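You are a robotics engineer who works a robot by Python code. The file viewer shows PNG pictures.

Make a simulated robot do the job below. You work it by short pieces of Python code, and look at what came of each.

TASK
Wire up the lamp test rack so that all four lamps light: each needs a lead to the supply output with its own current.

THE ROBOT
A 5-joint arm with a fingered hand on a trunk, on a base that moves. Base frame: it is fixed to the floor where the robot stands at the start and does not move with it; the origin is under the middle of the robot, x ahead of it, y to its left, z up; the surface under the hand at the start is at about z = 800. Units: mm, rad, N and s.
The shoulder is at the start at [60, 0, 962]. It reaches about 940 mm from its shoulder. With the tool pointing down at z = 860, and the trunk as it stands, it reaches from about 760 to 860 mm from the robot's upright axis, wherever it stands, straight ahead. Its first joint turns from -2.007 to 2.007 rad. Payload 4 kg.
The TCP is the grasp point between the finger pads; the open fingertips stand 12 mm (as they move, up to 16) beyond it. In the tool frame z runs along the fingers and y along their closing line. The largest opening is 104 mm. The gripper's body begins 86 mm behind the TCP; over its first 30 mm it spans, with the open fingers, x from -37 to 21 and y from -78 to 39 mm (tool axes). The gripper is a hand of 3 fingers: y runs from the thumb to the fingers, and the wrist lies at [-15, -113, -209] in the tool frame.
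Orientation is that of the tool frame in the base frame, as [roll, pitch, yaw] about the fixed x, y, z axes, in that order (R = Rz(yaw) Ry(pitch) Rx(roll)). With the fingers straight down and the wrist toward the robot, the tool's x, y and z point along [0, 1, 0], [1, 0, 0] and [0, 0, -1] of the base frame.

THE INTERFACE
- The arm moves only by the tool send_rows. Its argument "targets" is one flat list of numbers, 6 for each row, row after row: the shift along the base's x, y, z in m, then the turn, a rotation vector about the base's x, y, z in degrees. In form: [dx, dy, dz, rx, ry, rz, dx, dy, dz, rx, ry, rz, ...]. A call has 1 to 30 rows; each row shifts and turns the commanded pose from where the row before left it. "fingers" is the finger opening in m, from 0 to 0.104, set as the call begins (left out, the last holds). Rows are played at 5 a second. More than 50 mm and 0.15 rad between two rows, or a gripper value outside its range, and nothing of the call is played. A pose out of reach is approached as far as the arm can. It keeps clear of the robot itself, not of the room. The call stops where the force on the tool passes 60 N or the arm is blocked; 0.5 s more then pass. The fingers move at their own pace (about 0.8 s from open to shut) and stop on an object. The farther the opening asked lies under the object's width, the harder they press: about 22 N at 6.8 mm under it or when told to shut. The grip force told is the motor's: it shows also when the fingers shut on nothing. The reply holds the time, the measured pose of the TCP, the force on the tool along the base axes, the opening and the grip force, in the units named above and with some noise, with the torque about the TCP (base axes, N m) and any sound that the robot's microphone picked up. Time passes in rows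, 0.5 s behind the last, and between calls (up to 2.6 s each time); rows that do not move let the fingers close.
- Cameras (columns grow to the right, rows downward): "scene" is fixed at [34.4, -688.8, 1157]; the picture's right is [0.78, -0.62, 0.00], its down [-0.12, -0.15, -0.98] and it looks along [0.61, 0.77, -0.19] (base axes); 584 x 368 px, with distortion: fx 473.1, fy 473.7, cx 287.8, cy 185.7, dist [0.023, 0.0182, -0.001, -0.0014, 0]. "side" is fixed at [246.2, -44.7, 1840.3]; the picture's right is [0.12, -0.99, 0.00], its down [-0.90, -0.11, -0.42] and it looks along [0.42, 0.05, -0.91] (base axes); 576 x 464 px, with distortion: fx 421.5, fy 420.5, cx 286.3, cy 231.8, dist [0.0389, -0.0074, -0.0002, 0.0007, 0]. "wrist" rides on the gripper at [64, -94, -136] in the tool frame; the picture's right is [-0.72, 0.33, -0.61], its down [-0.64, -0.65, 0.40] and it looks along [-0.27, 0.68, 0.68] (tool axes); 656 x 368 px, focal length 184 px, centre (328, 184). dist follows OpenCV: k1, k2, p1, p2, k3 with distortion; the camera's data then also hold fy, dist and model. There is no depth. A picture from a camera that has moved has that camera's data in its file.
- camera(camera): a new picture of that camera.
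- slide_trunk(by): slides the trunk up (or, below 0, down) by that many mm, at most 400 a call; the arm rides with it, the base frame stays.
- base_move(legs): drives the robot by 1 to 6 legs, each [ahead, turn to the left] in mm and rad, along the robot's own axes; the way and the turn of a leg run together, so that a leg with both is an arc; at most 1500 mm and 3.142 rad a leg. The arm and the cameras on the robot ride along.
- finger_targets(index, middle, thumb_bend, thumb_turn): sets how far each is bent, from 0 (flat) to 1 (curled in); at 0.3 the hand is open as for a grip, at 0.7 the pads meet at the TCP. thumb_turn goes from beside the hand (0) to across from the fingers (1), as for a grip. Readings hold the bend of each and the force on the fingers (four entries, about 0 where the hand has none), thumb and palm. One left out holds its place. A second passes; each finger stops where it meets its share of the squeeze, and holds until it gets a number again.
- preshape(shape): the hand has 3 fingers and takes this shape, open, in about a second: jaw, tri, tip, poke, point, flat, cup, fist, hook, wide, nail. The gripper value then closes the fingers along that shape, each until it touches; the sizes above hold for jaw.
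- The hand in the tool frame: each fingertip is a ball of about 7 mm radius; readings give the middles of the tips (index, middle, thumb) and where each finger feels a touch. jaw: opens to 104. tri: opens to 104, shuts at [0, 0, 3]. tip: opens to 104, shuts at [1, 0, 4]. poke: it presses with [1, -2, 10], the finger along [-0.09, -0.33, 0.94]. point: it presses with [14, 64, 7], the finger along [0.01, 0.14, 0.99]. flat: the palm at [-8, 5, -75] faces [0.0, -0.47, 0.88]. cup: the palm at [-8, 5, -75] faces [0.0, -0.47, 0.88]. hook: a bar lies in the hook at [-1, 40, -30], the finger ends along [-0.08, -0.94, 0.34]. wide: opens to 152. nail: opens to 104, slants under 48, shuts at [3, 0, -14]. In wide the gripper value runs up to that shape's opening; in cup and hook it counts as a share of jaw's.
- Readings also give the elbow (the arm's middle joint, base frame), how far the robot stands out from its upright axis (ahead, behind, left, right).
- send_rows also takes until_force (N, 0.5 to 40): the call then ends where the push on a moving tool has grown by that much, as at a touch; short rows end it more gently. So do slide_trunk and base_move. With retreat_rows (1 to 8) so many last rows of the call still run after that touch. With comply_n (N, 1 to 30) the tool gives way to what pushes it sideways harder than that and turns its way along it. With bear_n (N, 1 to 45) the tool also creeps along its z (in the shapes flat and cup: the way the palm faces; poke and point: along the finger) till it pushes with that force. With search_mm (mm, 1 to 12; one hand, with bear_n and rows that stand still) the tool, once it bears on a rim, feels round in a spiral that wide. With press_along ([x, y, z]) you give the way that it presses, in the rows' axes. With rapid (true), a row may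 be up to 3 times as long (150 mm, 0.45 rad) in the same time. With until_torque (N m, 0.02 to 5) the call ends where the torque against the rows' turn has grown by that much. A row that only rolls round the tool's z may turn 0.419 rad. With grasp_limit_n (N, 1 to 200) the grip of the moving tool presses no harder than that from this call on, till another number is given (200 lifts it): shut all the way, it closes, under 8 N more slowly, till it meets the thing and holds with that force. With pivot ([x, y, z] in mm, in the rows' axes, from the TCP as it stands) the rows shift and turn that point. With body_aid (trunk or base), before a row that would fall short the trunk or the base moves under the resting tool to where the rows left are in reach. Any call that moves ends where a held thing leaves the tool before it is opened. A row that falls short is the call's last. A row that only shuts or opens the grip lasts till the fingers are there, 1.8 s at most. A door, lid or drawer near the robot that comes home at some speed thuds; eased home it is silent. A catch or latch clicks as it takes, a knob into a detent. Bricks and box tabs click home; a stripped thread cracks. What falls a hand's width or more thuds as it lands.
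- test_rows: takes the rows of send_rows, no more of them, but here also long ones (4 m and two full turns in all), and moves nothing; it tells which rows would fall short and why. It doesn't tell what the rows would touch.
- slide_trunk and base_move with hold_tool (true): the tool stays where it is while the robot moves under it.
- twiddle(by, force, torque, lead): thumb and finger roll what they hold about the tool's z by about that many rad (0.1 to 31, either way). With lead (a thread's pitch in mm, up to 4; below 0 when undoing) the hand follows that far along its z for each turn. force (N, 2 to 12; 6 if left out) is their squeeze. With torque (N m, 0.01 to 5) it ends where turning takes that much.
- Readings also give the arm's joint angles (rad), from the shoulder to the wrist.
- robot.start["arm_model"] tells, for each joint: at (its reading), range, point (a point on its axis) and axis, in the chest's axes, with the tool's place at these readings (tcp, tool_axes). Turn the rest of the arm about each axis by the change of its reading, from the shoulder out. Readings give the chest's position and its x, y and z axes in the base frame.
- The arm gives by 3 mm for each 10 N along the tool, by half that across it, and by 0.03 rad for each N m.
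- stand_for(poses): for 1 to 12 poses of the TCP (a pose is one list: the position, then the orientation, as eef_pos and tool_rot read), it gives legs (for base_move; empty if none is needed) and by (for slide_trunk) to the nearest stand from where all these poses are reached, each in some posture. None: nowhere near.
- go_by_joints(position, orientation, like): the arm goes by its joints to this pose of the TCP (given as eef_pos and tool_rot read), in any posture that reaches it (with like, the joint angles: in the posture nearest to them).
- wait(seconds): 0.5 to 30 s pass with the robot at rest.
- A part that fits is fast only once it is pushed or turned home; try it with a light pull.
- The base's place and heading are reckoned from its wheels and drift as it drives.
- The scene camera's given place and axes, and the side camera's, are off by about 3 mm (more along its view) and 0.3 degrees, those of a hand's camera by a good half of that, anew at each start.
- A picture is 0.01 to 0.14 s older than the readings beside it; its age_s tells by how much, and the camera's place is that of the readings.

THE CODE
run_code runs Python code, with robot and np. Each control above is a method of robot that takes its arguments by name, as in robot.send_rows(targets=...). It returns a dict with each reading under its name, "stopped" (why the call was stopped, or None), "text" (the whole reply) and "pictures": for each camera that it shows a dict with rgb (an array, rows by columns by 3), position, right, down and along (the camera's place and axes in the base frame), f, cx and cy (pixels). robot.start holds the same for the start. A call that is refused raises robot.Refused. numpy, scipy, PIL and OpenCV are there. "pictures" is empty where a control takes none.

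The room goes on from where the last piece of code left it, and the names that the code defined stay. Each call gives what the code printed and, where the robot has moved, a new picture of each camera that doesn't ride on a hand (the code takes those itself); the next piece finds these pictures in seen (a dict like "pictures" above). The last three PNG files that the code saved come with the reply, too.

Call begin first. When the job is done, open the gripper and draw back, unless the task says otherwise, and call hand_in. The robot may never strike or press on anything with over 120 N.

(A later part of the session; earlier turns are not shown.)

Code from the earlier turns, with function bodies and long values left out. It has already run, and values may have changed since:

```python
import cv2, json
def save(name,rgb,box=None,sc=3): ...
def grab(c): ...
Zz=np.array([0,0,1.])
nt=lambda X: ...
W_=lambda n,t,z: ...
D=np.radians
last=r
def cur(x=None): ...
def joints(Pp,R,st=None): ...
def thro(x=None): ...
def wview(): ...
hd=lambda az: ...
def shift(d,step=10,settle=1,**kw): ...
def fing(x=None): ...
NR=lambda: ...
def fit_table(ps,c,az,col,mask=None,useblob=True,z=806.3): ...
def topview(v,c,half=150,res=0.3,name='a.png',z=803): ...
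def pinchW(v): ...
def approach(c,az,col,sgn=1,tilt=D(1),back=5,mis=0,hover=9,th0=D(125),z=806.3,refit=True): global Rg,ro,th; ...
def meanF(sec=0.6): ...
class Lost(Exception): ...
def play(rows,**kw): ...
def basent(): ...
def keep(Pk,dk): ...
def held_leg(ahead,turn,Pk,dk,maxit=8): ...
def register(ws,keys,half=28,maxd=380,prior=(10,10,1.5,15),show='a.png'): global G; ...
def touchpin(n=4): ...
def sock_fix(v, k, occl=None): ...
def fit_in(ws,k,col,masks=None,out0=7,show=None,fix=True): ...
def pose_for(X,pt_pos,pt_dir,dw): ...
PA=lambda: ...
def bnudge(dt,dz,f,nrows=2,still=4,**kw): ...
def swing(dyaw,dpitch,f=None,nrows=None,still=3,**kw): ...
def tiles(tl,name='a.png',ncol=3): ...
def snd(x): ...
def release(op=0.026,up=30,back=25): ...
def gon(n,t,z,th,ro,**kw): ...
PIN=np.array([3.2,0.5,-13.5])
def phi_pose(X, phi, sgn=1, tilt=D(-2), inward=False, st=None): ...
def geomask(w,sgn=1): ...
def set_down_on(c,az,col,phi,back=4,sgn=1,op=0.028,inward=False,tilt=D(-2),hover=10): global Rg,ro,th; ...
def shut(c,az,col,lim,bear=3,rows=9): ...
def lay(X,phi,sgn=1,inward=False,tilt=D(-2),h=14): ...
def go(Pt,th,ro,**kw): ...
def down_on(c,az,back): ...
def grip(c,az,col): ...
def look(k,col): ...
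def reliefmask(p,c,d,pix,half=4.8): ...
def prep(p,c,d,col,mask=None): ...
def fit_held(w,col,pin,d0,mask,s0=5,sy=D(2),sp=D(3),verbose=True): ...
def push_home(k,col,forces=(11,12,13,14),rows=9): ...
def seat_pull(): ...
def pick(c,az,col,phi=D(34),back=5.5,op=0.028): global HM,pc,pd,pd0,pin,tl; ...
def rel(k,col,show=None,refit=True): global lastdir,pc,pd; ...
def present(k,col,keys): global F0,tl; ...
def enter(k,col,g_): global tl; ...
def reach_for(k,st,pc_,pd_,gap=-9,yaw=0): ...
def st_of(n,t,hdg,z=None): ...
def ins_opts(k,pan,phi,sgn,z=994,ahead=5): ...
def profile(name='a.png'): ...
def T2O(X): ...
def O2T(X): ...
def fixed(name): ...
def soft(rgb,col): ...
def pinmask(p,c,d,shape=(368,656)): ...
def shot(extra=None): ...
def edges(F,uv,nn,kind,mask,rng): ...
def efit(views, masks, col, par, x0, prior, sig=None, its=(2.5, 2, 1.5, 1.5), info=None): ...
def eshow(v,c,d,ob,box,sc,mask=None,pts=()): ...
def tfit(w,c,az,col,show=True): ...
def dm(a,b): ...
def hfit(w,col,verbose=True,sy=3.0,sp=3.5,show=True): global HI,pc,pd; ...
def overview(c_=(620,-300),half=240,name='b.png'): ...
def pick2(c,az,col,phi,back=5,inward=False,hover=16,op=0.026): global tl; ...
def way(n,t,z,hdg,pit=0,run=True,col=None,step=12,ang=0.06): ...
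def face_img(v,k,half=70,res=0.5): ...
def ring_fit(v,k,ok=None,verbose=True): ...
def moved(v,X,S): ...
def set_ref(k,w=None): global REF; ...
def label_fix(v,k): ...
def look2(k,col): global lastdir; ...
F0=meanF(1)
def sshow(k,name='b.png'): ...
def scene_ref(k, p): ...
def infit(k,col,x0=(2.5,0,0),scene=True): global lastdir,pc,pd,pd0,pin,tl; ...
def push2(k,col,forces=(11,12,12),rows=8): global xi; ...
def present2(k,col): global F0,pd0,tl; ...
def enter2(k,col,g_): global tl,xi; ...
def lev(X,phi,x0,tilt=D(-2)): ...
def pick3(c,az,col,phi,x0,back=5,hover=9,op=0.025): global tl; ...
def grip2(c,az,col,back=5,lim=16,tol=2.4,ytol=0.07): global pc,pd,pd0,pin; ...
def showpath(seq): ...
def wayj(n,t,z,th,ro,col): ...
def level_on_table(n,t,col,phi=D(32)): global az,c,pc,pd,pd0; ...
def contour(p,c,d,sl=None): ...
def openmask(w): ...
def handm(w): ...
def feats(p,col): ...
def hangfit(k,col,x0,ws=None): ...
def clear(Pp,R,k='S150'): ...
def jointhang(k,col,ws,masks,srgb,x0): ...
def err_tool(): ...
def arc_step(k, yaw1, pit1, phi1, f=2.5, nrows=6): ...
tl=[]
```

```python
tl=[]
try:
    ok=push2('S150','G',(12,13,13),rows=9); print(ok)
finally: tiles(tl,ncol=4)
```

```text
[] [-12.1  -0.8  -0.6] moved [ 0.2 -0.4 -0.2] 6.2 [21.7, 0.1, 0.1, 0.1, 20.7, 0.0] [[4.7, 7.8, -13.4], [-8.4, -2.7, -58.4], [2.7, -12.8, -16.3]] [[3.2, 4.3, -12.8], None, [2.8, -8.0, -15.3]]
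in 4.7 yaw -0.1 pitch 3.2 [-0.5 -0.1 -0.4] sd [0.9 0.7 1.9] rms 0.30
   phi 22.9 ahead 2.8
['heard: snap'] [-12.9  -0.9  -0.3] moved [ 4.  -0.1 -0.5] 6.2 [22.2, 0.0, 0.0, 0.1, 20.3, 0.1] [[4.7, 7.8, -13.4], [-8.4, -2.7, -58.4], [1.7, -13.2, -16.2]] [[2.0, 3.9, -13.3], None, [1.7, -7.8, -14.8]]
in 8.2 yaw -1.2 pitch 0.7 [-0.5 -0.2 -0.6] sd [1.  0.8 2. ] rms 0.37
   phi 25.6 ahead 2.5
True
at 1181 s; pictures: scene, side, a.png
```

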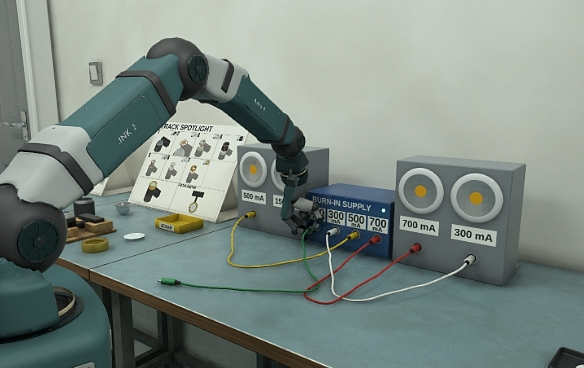

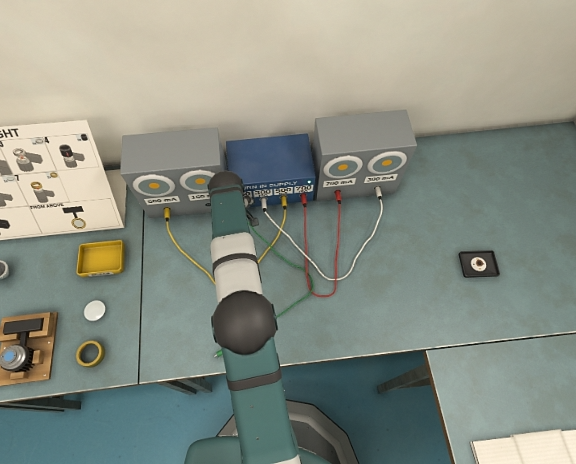

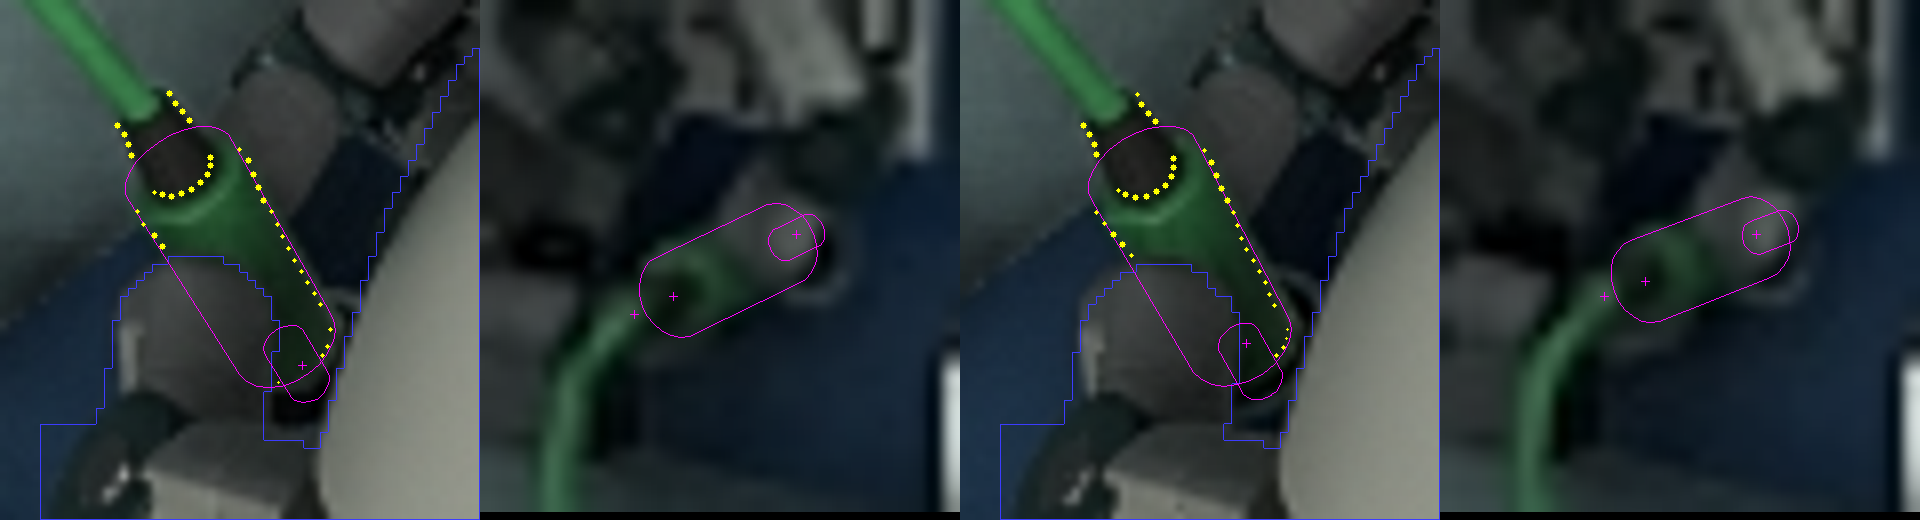

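```python
seat_pull(); release(op=0.022); shift(-NR()*50+Zz*60,step=15,settle=2)
gon(600,-250,1030,165,-130)
overview((580,-80),260); save('c.png',grab('scene')['rgb'],(140,130,540,330),3.5)
sd_=fixed('side'); cG2,aG2=fit_table([sd_],W_(411,30,806),D(113),'G')
```

```text
seat [] [-9.8  -0.87 -1.6 ]
pull [ 6.75 -1.47  2.3 ] hand moved [-2.33 -0.27  1.8 ] []
go err [ 0.45 -0.14  5.3 ] [ 0.18 -0.29] F [0.6, 0.3, 0.3]
G n,t,z [410.88  29.98 806.3 ] az 114.1 rms 0.073
at 1199 s; pictures: scene, side, b.png, c.png
```

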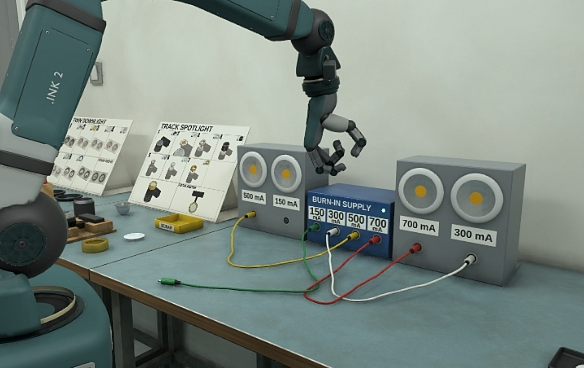

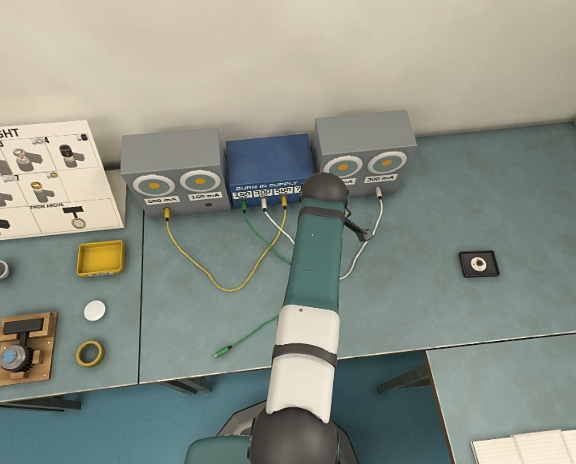

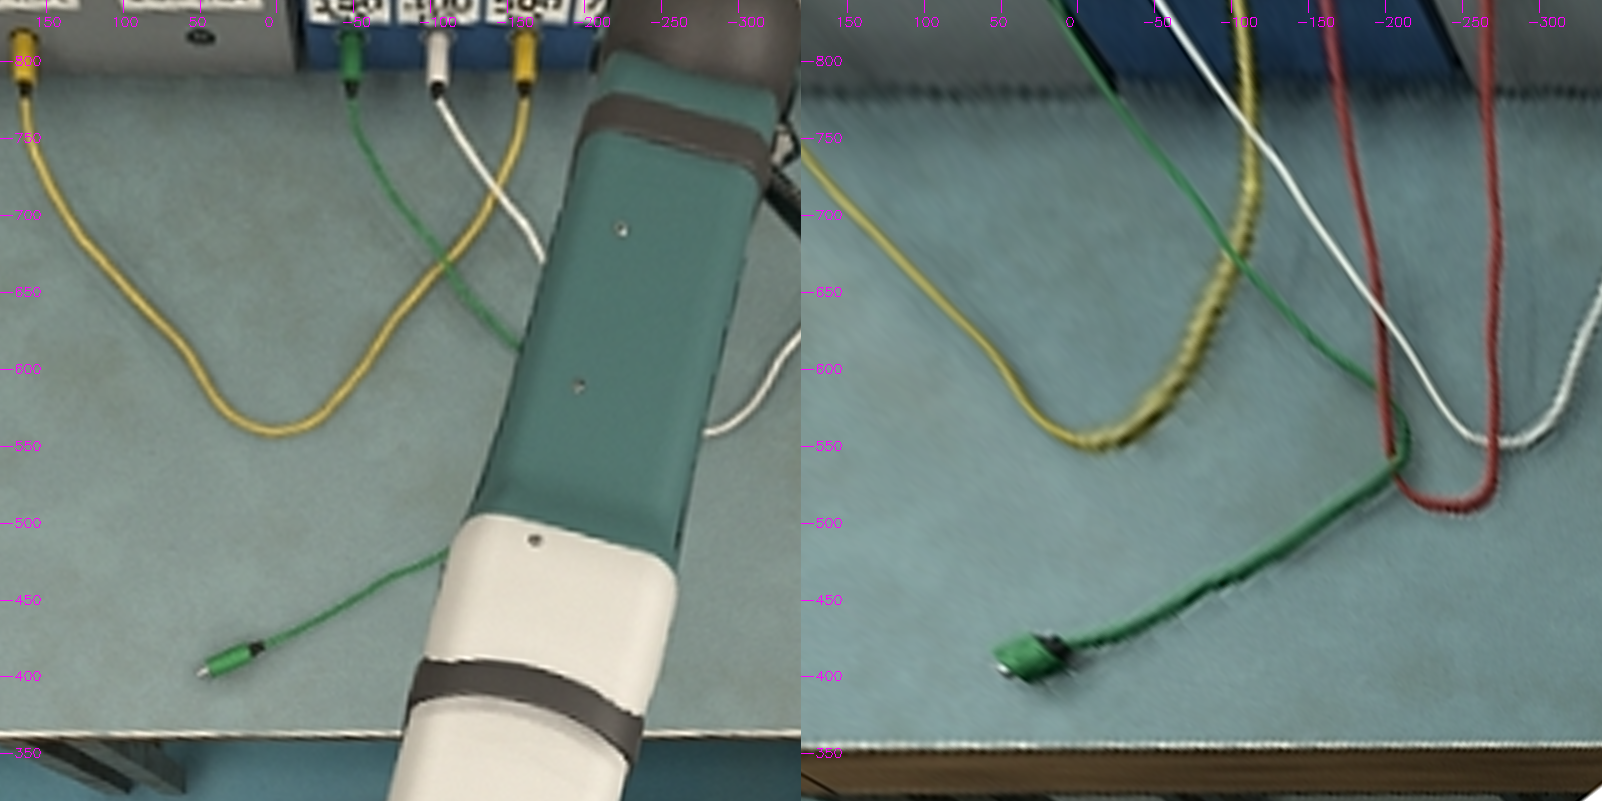

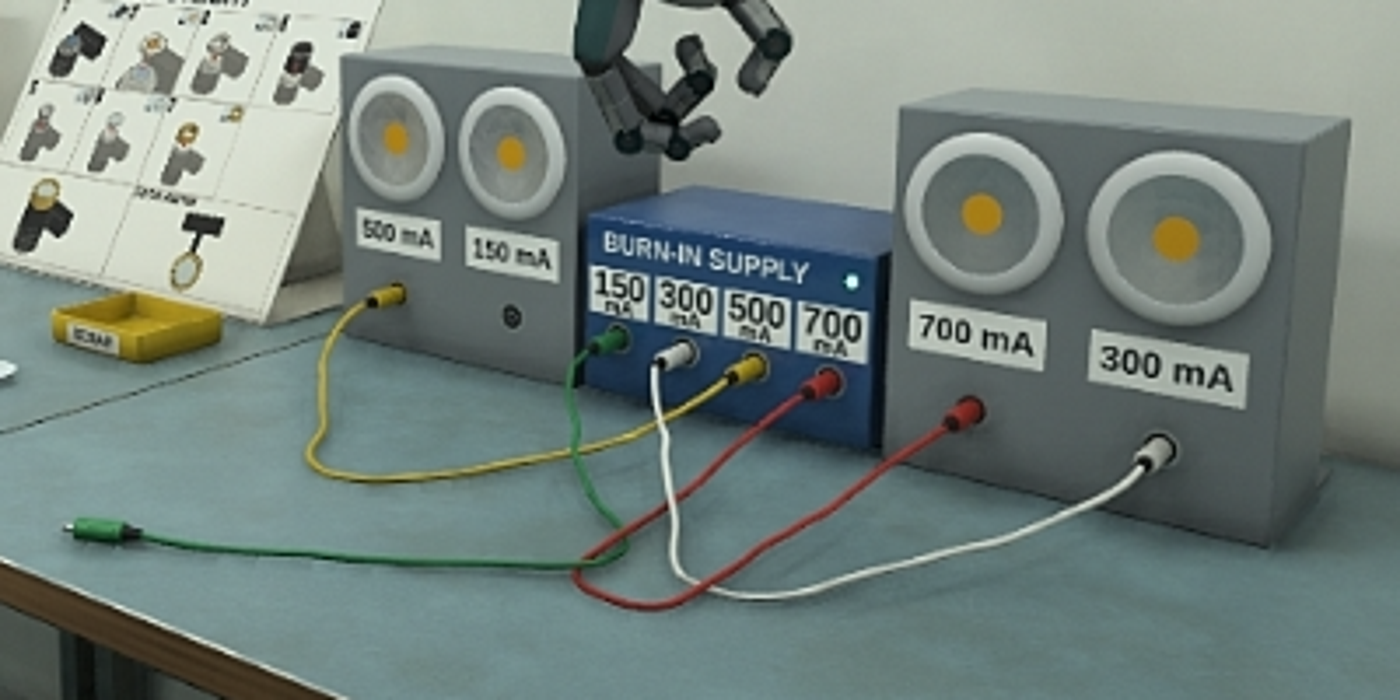

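```python
def feats(p,col):
    a=p['rgb'].astype(np.float32); L=np.log(a.mean(2)+20); rb=np.clip(((a[...,0]-a[...,2])/(a.sum(2)+30)+0.03)/0.055,0,1)
    if col=='W':
        fb=[L/0.5,soft(a,'Wc')*0.6,rb*0.7]; return dict(b=fb,s=[-L/0.6],f=fb,r=[-L/0.6])
    m=(a[...,1]-(a[...,0]+a[...,2])/2)/(a.sum(2)+30); fb=[np.clip((m-0.01)/0.18,0,1)*1.5]
    return dict(b=fb,s=[-L/0.6],f=fb,r=[-np.clip(m/0.18,0,1)*1.4])
play([[0]*6]*2,fingers=0.025,grasp_limit_n=200)
c,az=T2O(cG2),aG2
Pg,th,ro,Rg,azh=lev(c-5*hd(az),D(-7.5),[D(217),D(-168)]); print(np.degrees([th,ro,azh]),joints(Pg,Rg))
gon(520,-40,990,195,-150,step=20); go(Pg+[0,0,100],th,ro,step=20); go(Pg+[0,0,30],th,ro,step=15,settle=2)
tl=[]
try:
    go(Pg+[0,0,9],th,ro,step=8,settle=2); fing()
    c,az,_,_,v=tfit(wview(),c,az,'G')
    d=c-5.5*hd(az)-pinchW(v); print('centre by',nt(d)); assert np.hypot(*d[:2])<7; shift([d[0],d[1],0])
    shift([0,0,d[2]-3],step=1.5,settle=0,until_force=2.5); fing(); print('pinch z %.1f'%(cur()[0]+cur()[1]@PIN)[2])
    c,az=grip2(c,az,'G',back=5.5,ytol=0.15,lim=15,tol=2.0)
finally: tiles(tl)
```

```text
[ 219.62 -168.2   103.8 ] (array([-0.68,  0.55,  1.98,  1.3 , -2.94]), np.float64(442.0860537268769), np.float64(3.833020734608738))
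go err [-1.1  -0.81 -2.5 ] [ 0.15 -0.17] F [-0.7, -0.4, -0.9]
go err [ 0.48 -1.42 -0.89] [-0.12 -0.02] F [-0.1, -0.6, 0.0]
go err [ 0.58  1.48 -0.69] [-0.06  0.38] F [-0.6, 0.1, -0.1]
go err [-2.22 -0.22  0.71] [ 0.17 -0.19] F [1.3, -0.2, -0.1]
open 25.7 grip 0.1 ff [0.1, 0.0, 0.0, 0.0, 0.1, 0.0] tips [[3.1, 19.8, -14.5], [-8.4, -3.5, -47.0], [1.6, -21.8, -14.6]] touch None F [1.3, -0.2, -0.1] Tq [-0.06, 0.04, 0.0]
G [396.77  29.75] az 114.0 rms 0.28 | in tool [-1.93 -2.74 -6.02] phi -7.0 yaw 9.9 ahead 3.6
centre by [ 4.07 -0.32 -8.19]
STOP stopped in row 8: the force on the tool changed by as much as was asked; the commanded pos
open 25.6 grip 0.0 ff [0.0, 0.1, 0.0, 0.1, 2.1, 0.1] tips [[1.5, 20.2, -14.6], [-8.4, -3.5, -47.0], [1.8, -20.3, -15.4]] touch [None, None, [-2.3, -22.5, -7.0]] F [1.2, -0.9, 2.7] Tq [0.03, -0.04, 0.03]
pinch z 807.9
open 7.7 grip 9.3 ff [8.5, 0.1, 0.0, 0.1, 8.9, 0.0] tips [[3.0, 9.6, -13.7], [-7.7, -3.2, -59.1], [2.9, -13.2, -15.5]] touch [[2.8, 4.8, -14.3], None, [2.7, -9.3, -12.7]] F [0.7, -0.3, 3.6] Tq [0.02, 0.0, 0.01]
G [398.11  29.89] az 113.2 rms 0.37 | in tool [ -2.1    1.79 -14.68] phi -6.9 yaw 9.3 ahead 5.5
STOP stopped in row 4: the force on the tool changed by as much as was asked; the commanded pos
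open 7.9 grip 8.7 ff [7.9, 0.0, 0.1, 0.0, 8.4, 0.0] tips [[3.3, 9.6, -13.8], [-8.2, -3.3, -58.4], [3.5, -13.2, -16.2]] touch [[3.2, 5.0, -14.0], None, [3.2, -8.3, -14.7]] F [-0.1, -0.3, 3.5] Tq [0.03, -0.03, -0.01]
G [397.97  29.26] az 113.2 rms 0.37 | in tool [ -1.71   2.08 -14.92] phi -6.8 yaw 9.3 ahead 5.2
STOP stopped in row 3: the force on the tool changed by as much as was asked; the commanded pos
open 7.2 grip 9.3 ff [8.0, 0.1, 0.0, 0.1, 7.9, 0.0] tips [[3.7, 10.0, -14.4], [-8.8, -3.5, -57.8], [3.5, -12.4, -16.2]] touch [[3.2, 4.9, -13.7], None, [3.0, -7.8, -13.4]] F [0.2, -0.8, 2.4] Tq [-0.02, -0.03, 0.02]
G [401.21  29.45] az 114.0 rms 0.38 | in tool [ -1.75   1.59 -15.31] phi -6.8 yaw 10.1 ahead 5.2
STOP stopped in row 4: the force on the tool changed by as much as was asked; the commanded pos
open 6.9 grip 9.3 ff [8.2, 0.1, 0.0, 0.0, 8.2, 0.0] tips [[4.0, 10.7, -13.9], [-9.2, -2.9, -57.5], [3.1, -13.3, -15.8]] touch [[2.7, 4.8, -14.0], None, [2.8, -7.9, -14.2]] F [-0.2, -0.3, 3.0] Tq [0.03, -0.01, 0.02]
G [400.46  29.04] az 112.5 rms 0.39 | in tool [ -1.46   1.62 -14.87] phi -6.8 yaw 8.6 ahead 4.9
STOP stopped in row 4: the force on the tool changed by as much as was asked; the commanded pos
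Traceback (most recent call last):
  File "code163", line 18, in <module>
    c,az=grip2(c,az,'G',back=5.5,ytol=0.15,lim=15,tol=2.0)
         ~~~~~^^^^^^^^^^^^^^^^^^^^^^^^^^^^^^^^^^^^^^^^^^^^
  File "code141", line 9, in grip2
    else: raise Lost('no good grip')
          ^^^^^^^^^^^^^^^^^^^^^^^^^^
Lost: no good grip
at 1241 s; pictures: scene, side, a.png
```

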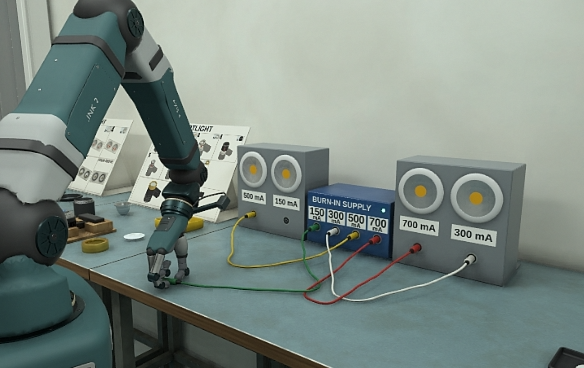

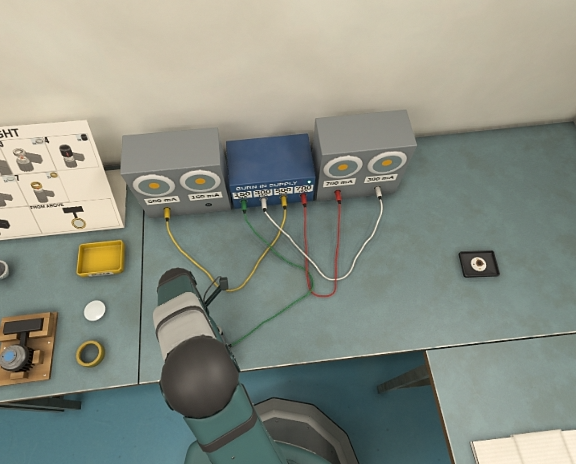

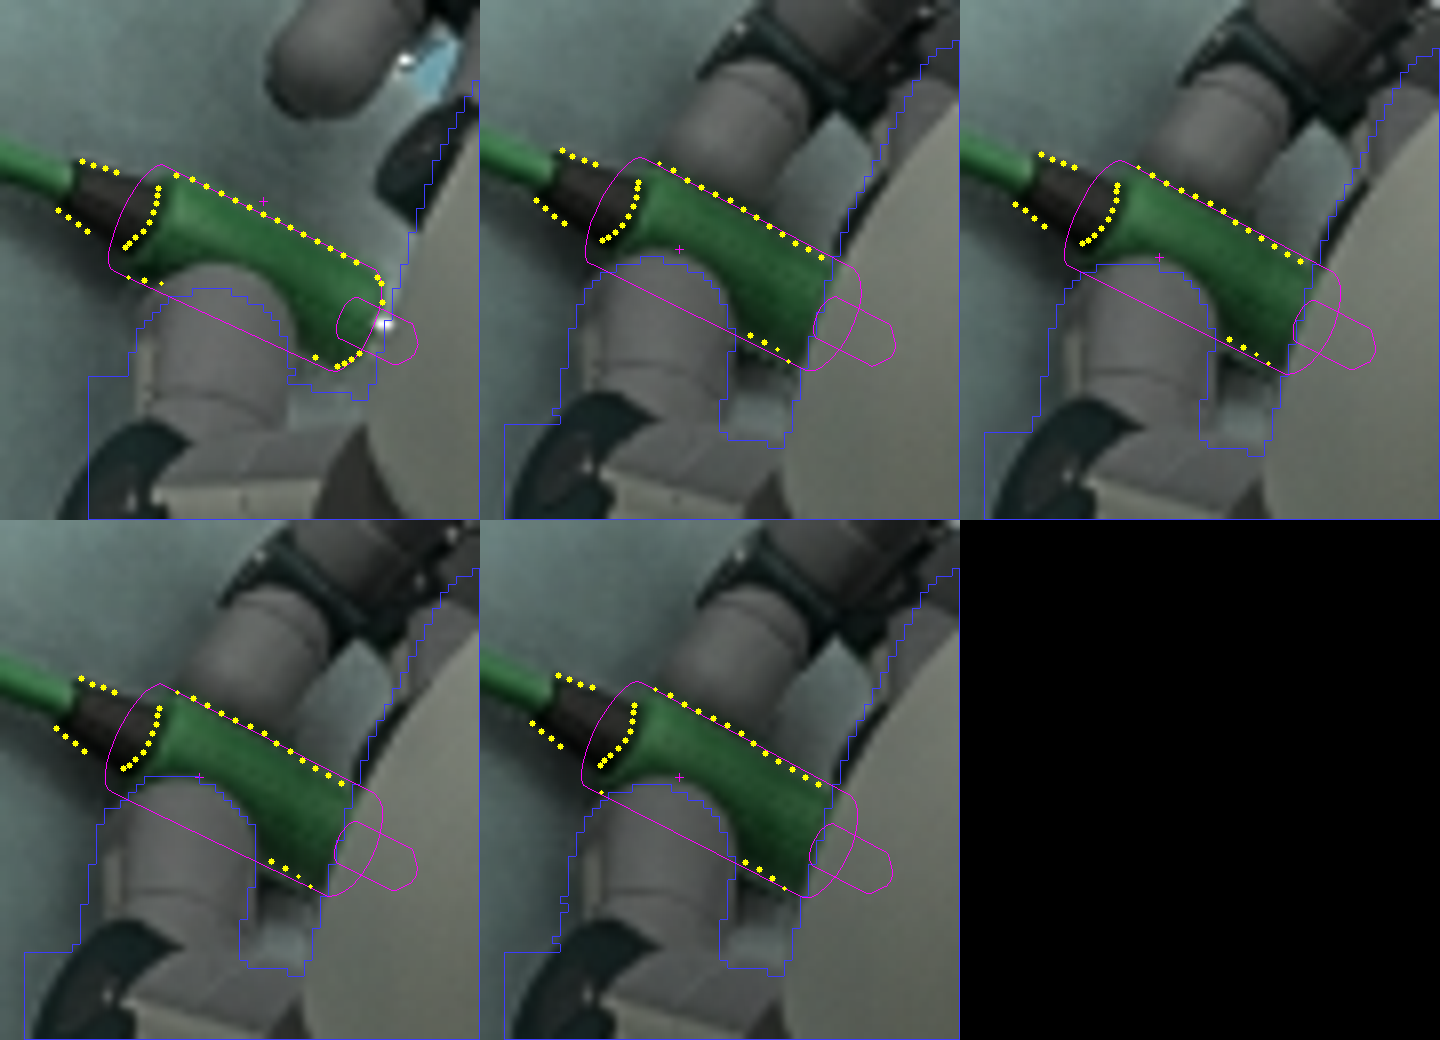

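```python
tl=[]
try:
    c,az=grip2(W_(400.4,29,806.3),D(112.5),'G',back=5.3,ytol=0.2,lim=15,tol=2.2)
    SEQ=[(440,30,865,214,-160),(530,30,885,192,-135),(610,45,890,172,-108)]
    showpath(SEQ)
    for p_ in SEQ: wayj(*p_,'G')
finally: tiles(tl)
overview((580,-80),260)
```

```text
open 8.1 grip 8.8 ff [8.1, 0.0, 0.0, 0.0, 8.1, 0.1] tips [[3.7, 9.8, -13.6], [-7.7, -2.5, -58.6], [2.6, -13.1, -15.8]] touch [[2.9, 4.7, -14.4], None, [2.4, -7.6, -15.1]] F [0.7, 0.6, 3.3] Tq [0.0, 0.04, -0.01]
G [398.3   30.32] az 112.5 rms 0.44 | in tool [ -3.08   2.66 -14.29] phi -6.9 yaw 9.0 ahead 6.6
open 6.7 grip 15.0 ff [12.8, 0.0, 0.0, 0.0, 12.8, 0.0] tips [[3.6, 9.6, -13.8], [-7.7, -2.5, -58.6], [3.6, -12.6, -16.7]] touch [[2.7, 5.4, -13.0], None, [3.0, -8.0, -13.4]] F [0.4, -0.4, -0.8] Tq [0.02, 0.0, -0.01]
pin by table [  3.38   1.63 -13.5 ] by touch [  2.43   0.68 -12.78]
held c [ -3.37   2.34 -13.36] phi -6.4 yaw 9.5 tip [-26.16   6.19 -15.92] ahead 6.4 rms 0.40 sd [0.5 0.5 0.7 2.7 1.8]
(440, 30, 865, 214, -160) heading 105 pitch -5 tilt 5 [-0.65  0.47  1.87  1.4  -2.79] 474 cam [ 525.    2. 1003.] wrist [ 533.   95. 1062.]
(530, 30, 885, 192, -135) heading 75 pitch -7 tilt 28 [-0.59  0.44  1.76  1.15 -2.36] 499 cam [ 534.  -14. 1043.] wrist [ 559.   73. 1106.]
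(610, 45, 890, 172, -108) heading 47 pitch 6 tilt 39 [-0.57  0.47  1.68  0.85 -1.88] 518 cam [ 540.    4. 1033.] wrist [ 580.   68. 1114.]
go err [0.09 0.82 2.18] [-0.11  0.32] F [0.5, -0.4, -0.3]
   6.5 [12.8, 0.1, 0.0, 0.0, 12.7, 0.0] [3.6, 9.6, -13.8] [3.6, -12.6, -16.7]
held c [ -3.44   2.35 -13.21] phi -6.5 yaw 9.4 tip [-26.23   6.15 -15.8 ] ahead 6.4 rms 0.49 sd [0.6 0.5 0.8 3.5 2.2]
go err [ 1.87  0.49 -2.32] [-0.12 -0.39] F [0.2, 0.1, 0.2]
   6.4 [13.0, 0.1, 0.1, 0.0, 12.7, 0.1] [3.6, 8.7, -13.6] [2.5, -12.9, -14.1]
held c [ -2.78   1.99 -12.66] phi -4.8 yaw 7.8 tip [-25.74   5.14 -14.6 ] ahead 5.7 rms 0.42 sd [0.6 0.6 0.8 3.5 2.3]
go err [-0.61 -1.28  1.09] [-0.23  0.11] F [0.3, -0.1, -0.2]
   6.4 [13.0, 0.0, 0.0, 0.0, 12.7, 0.1] [3.6, 8.7, -13.6] [2.5, -12.9, -14.1]
held c [ -2.81   1.98 -12.44] phi -4.1 yaw 8.3 tip [-25.75   5.35 -14.09] ahead 5.7 rms 0.40 sd [0.6 0.6 0.8 3.5 2.3]
at 1256 s; pictures: scene, side, a.png, b.png
```

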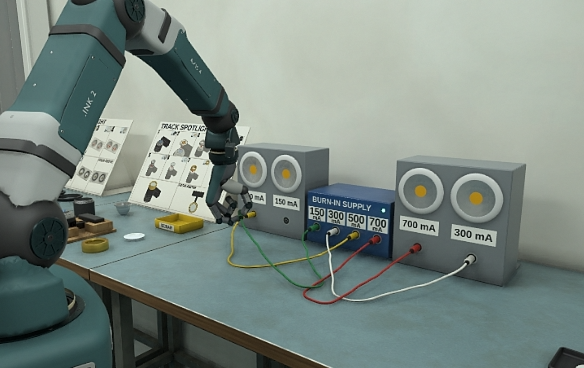

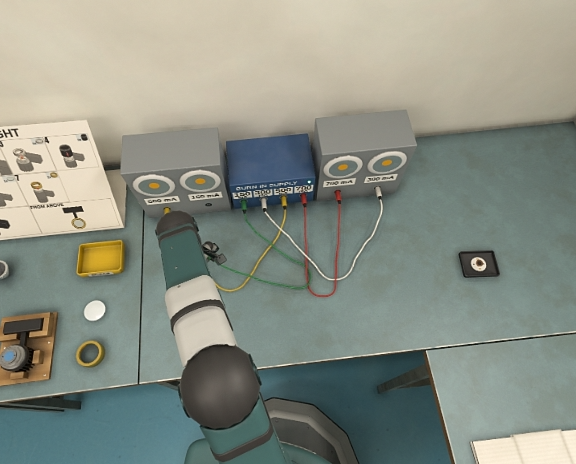

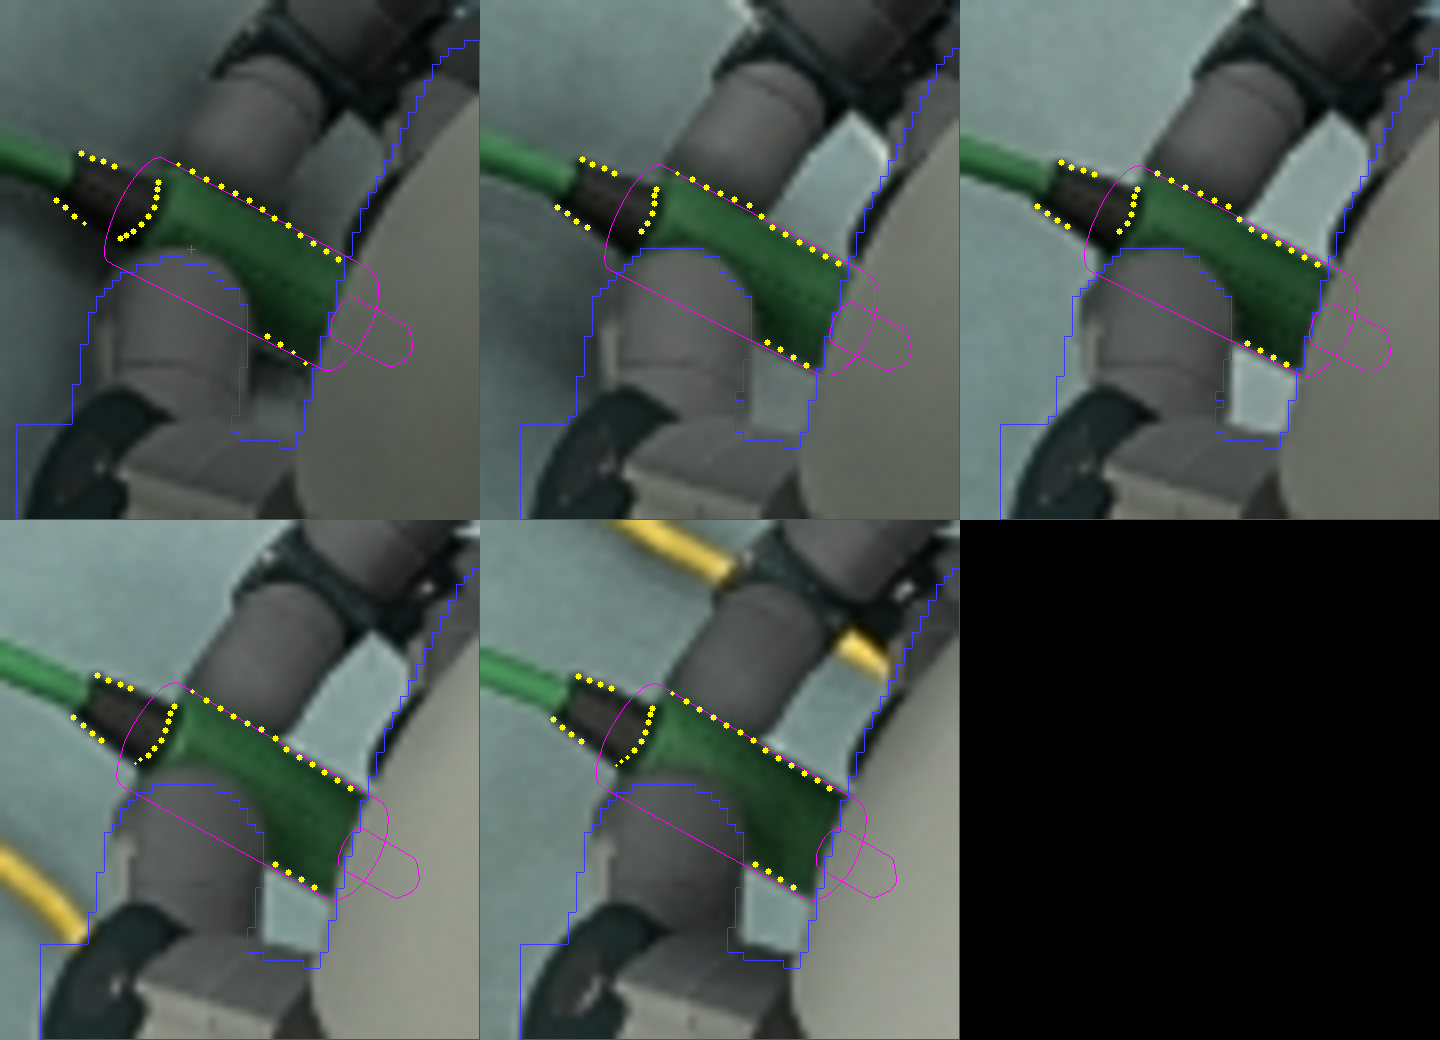

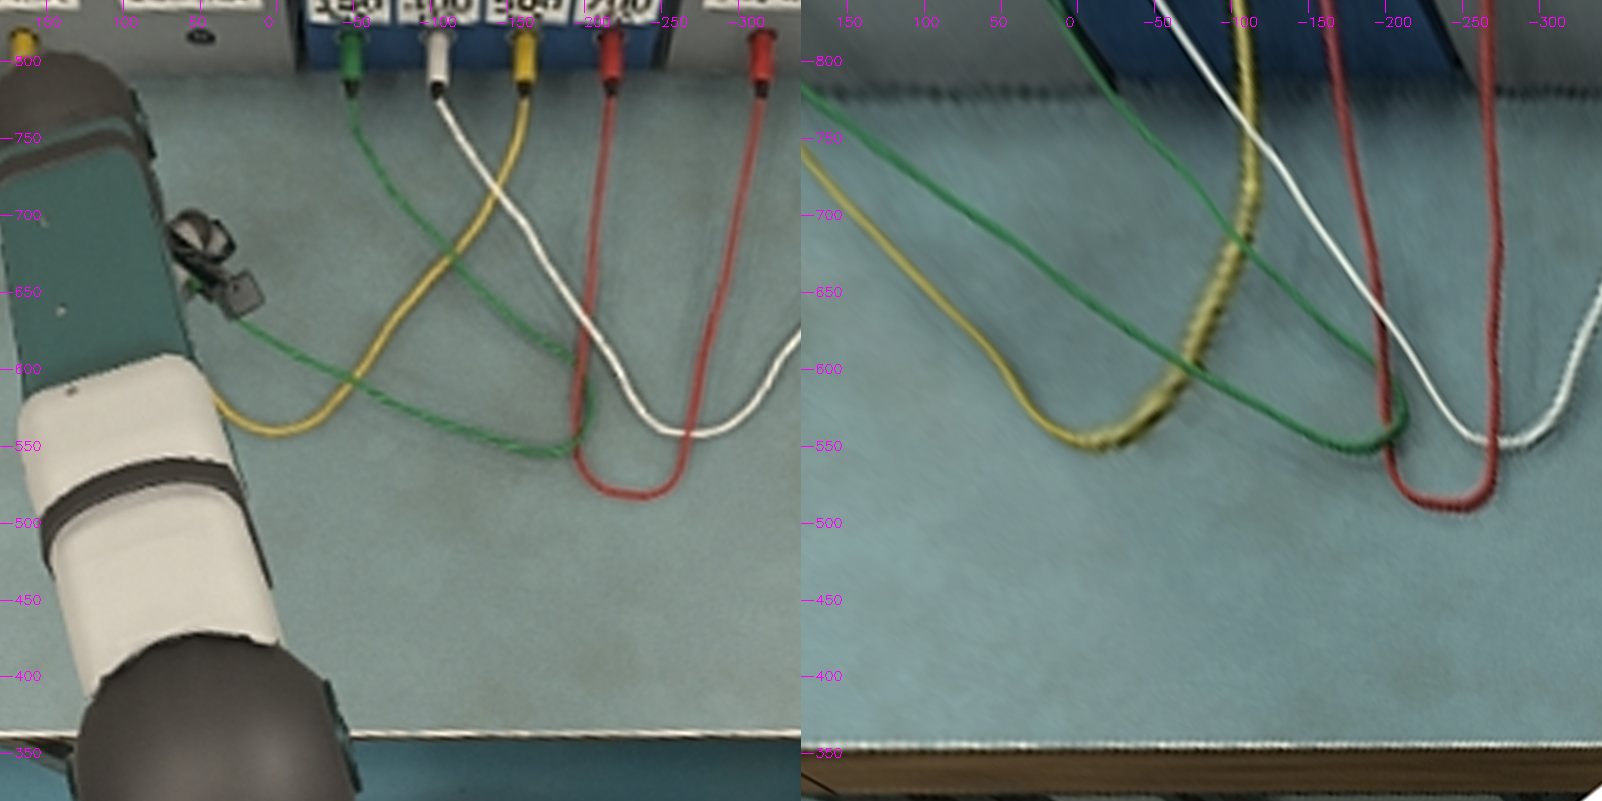

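```python
tl=[]
try:
    Fa=meanF()
    wayj(655,55,880,168,-103,'G')
    for i in range(3):
        x=shift(W_(18,13,-3)-W_(0,0,0),step=4,settle=1,until_force=3.0); print(nt(cur()[0]+cur()[1]@PIN).round(),(meanF()-Fa).round(1),last['finger forces']); hfit(wview(),'G',sp=6)
        if x['stopped']: break
finally: tiles(tl,ncol=4)
overview((620,-80),240); save('c.png',grab('scene')['rgb'],(200,170,440,320),5)
```

```text
go err [ 0.02  0.37 -0.09] [0.34 0.21] F [-0.4, 0.0, 0.2]
   6.0 [13.1, 0.0, 0.0, 0.0, 12.8, 0.0] [6.9, 7.6, -14.1] [2.5, -12.9, -14.1]
held c [ -2.14   2.23 -12.6 ] phi -7.6 yaw 15.1 tip [-24.39   8.28 -15.58] ahead 5.0 rms 0.39 sd [0.7 0.6 0.9 4.5 2.7]
[672.  68. 878.] [ 0.6 -0.6 -0.1] [13.9, 0.0, 0.0, 0.0, 13.6, 0.0]
held c [ -0.39   1.52 -11.2 ] phi 0.8 yaw 9.5 tip [-23.32   5.35 -10.88] ahead 3.3 rms 0.37 sd [0.6 0.7 0.8 1.7 1.1]
[691.  80. 874.] [ 0.6 -0.4  0.2] [13.9, 0.0, 0.1, 0.0, 13.5, 0.0]
held c [ -0.36   1.48 -11.32] phi 0.4 yaw 9.3 tip [-23.3    5.25 -11.15] ahead 3.3 rms 0.36 sd [0.6 0.7 0.8 1.7 1.1]
[706.  93. 869.] [ 0.2 -0.5 -0.5] [13.0, 0.0, 0.1, 0.1, 12.6, 0.1]
held c [ -0.38   1.25 -11.1 ] phi 2.1 yaw 7.2 tip [-23.43   4.14 -10.26] ahead 3.3 rms 0.37 sd [0.6 0.7 0.9 1.6 1.1]
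at 1266 s; pictures: scene, side, a.png, b.png, c.png
```

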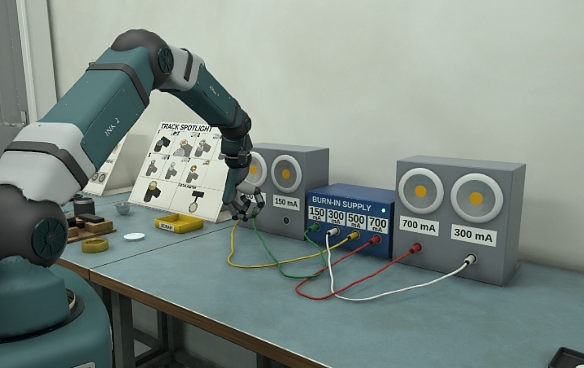

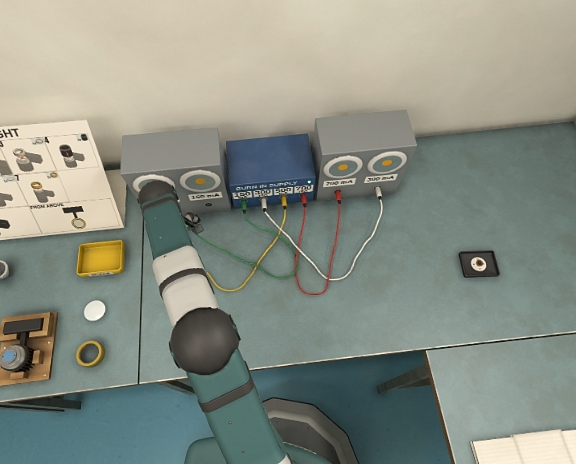

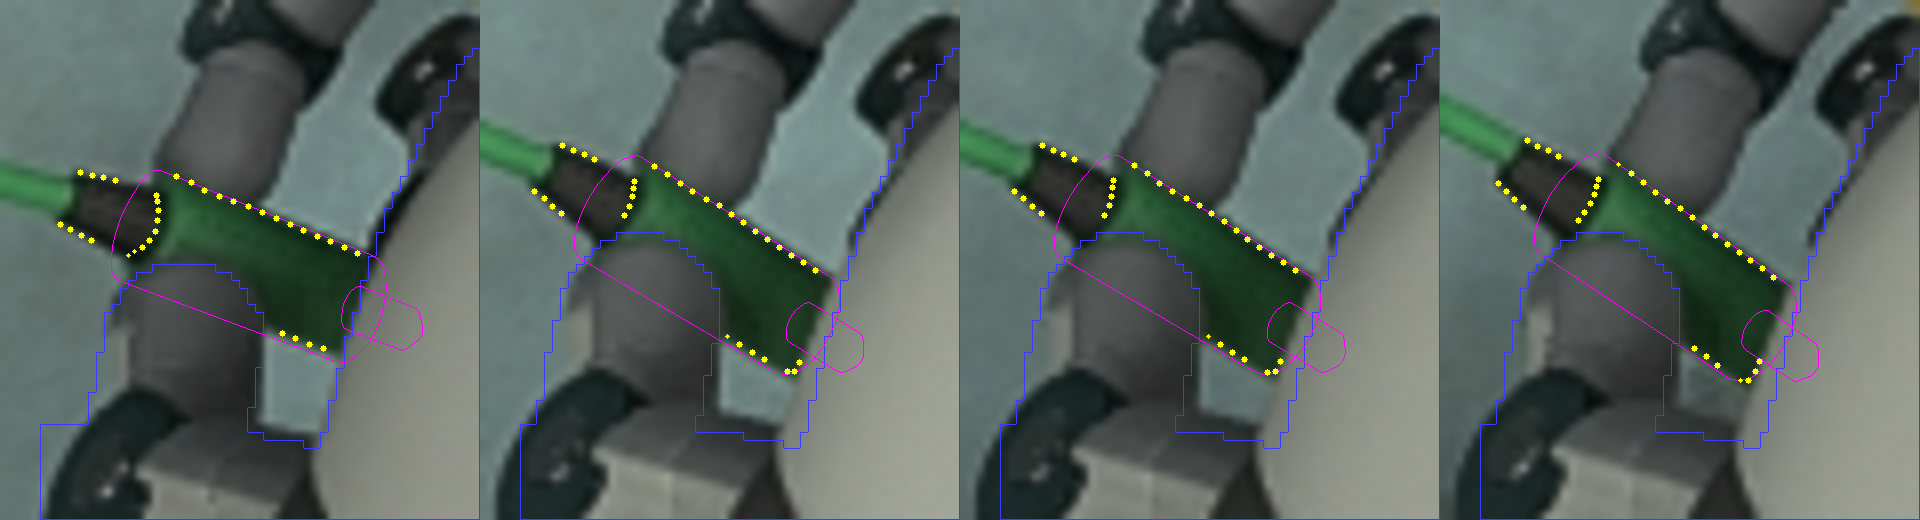

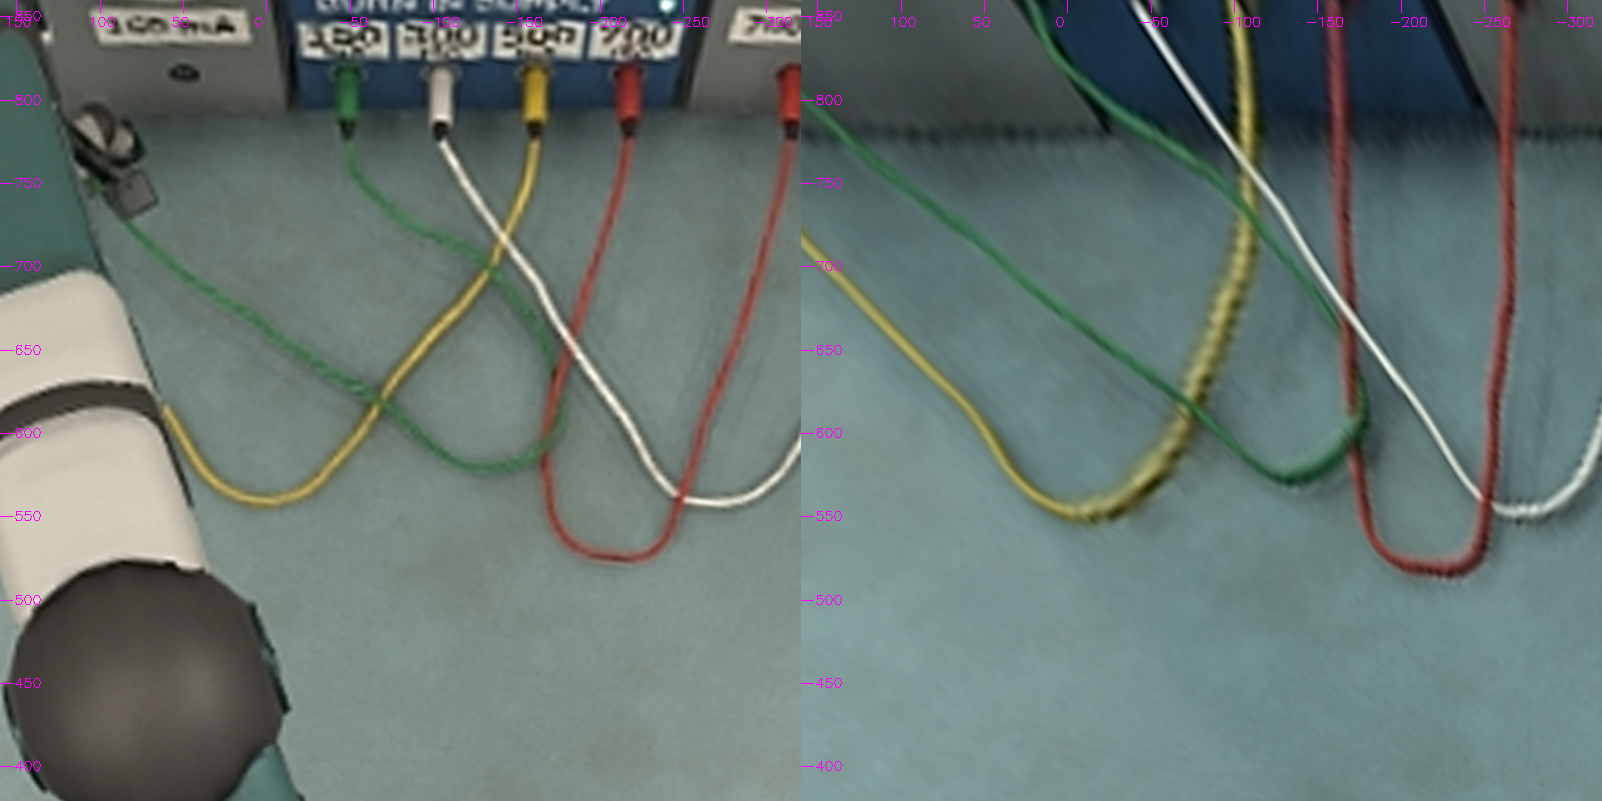

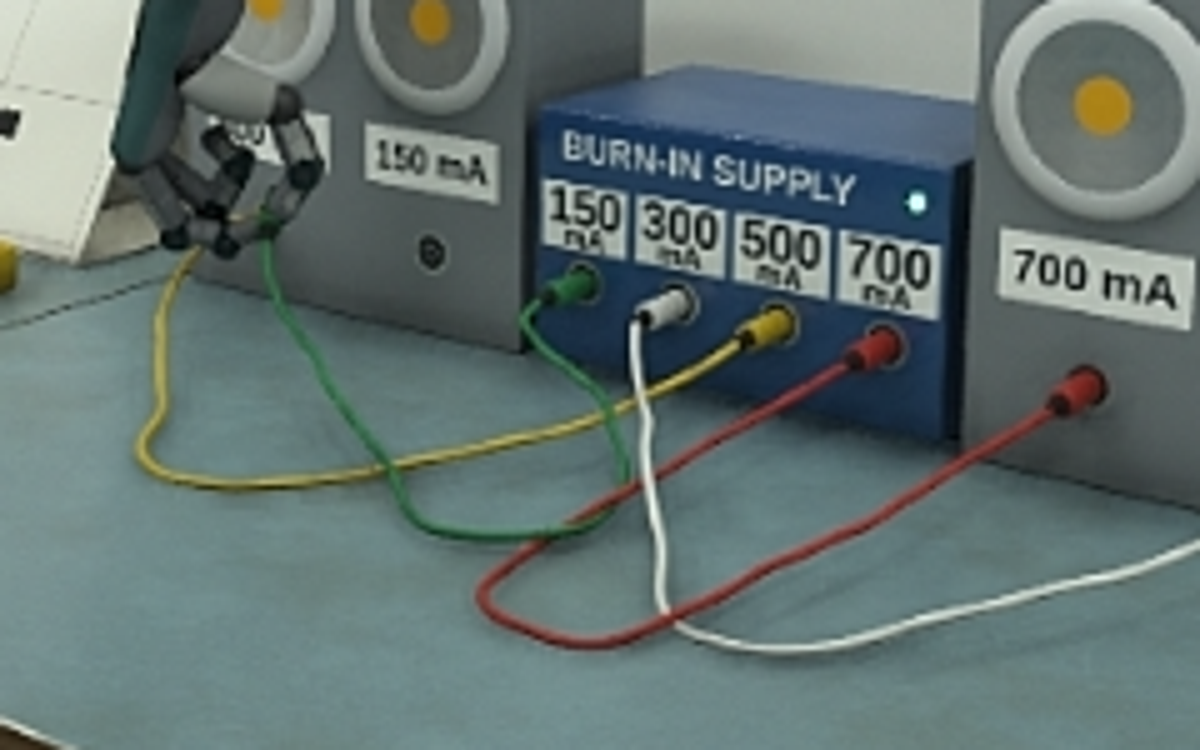

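```python
from PIL import Image
tl=[]
w=wview(); hfit(w,'G'); fing()
print(nt(cur()[0]), np.degrees(thro()), last.get('touch'))
s=grab('side')['rgb']; sc=grab('scene')['rgb']
Image.fromarray(cv2.resize(s,None,fx=2,fy=2,interpolation=cv2.INTER_CUBIC)).save('a_side.png')
Image.fromarray(cv2.resize(sc,None,fx=2,fy=2,interpolation=cv2.INTER_CUBIC)).save('a_scene.png')
tiles(tl)
```

```text
held c [  0.79   0.71 -10.9 ] phi 9.1 yaw 3.8 tip [-22.11   2.24  -7.23] ahead 2.4 rms 0.51 sd [0.6 0.7 1.  1.3 1.1]
open 6.2 grip 15.4 ff [13.0, 0.0, 0.1, 0.1, 12.6, 0.1] tips [[6.2, 7.7, -14.2], [-7.7, -2.5, -58.6], [6.7, -12.6, -14.9]] touch [[6.3, 4.1, -12.5], None, [5.9, -7.5, -13.1]] F [-0.3, -0.3, -0.2] Tq [0.0, 0.02, -0.01]
[715.39  87.87 860.1 ] [ 167.99 -102.9 ] [[6.3, 4.1, -12.5], None, [5.9, -7.5, -13.1]]
at 1266 s; pictures: a_side.png, a_scene.png, a.png
```

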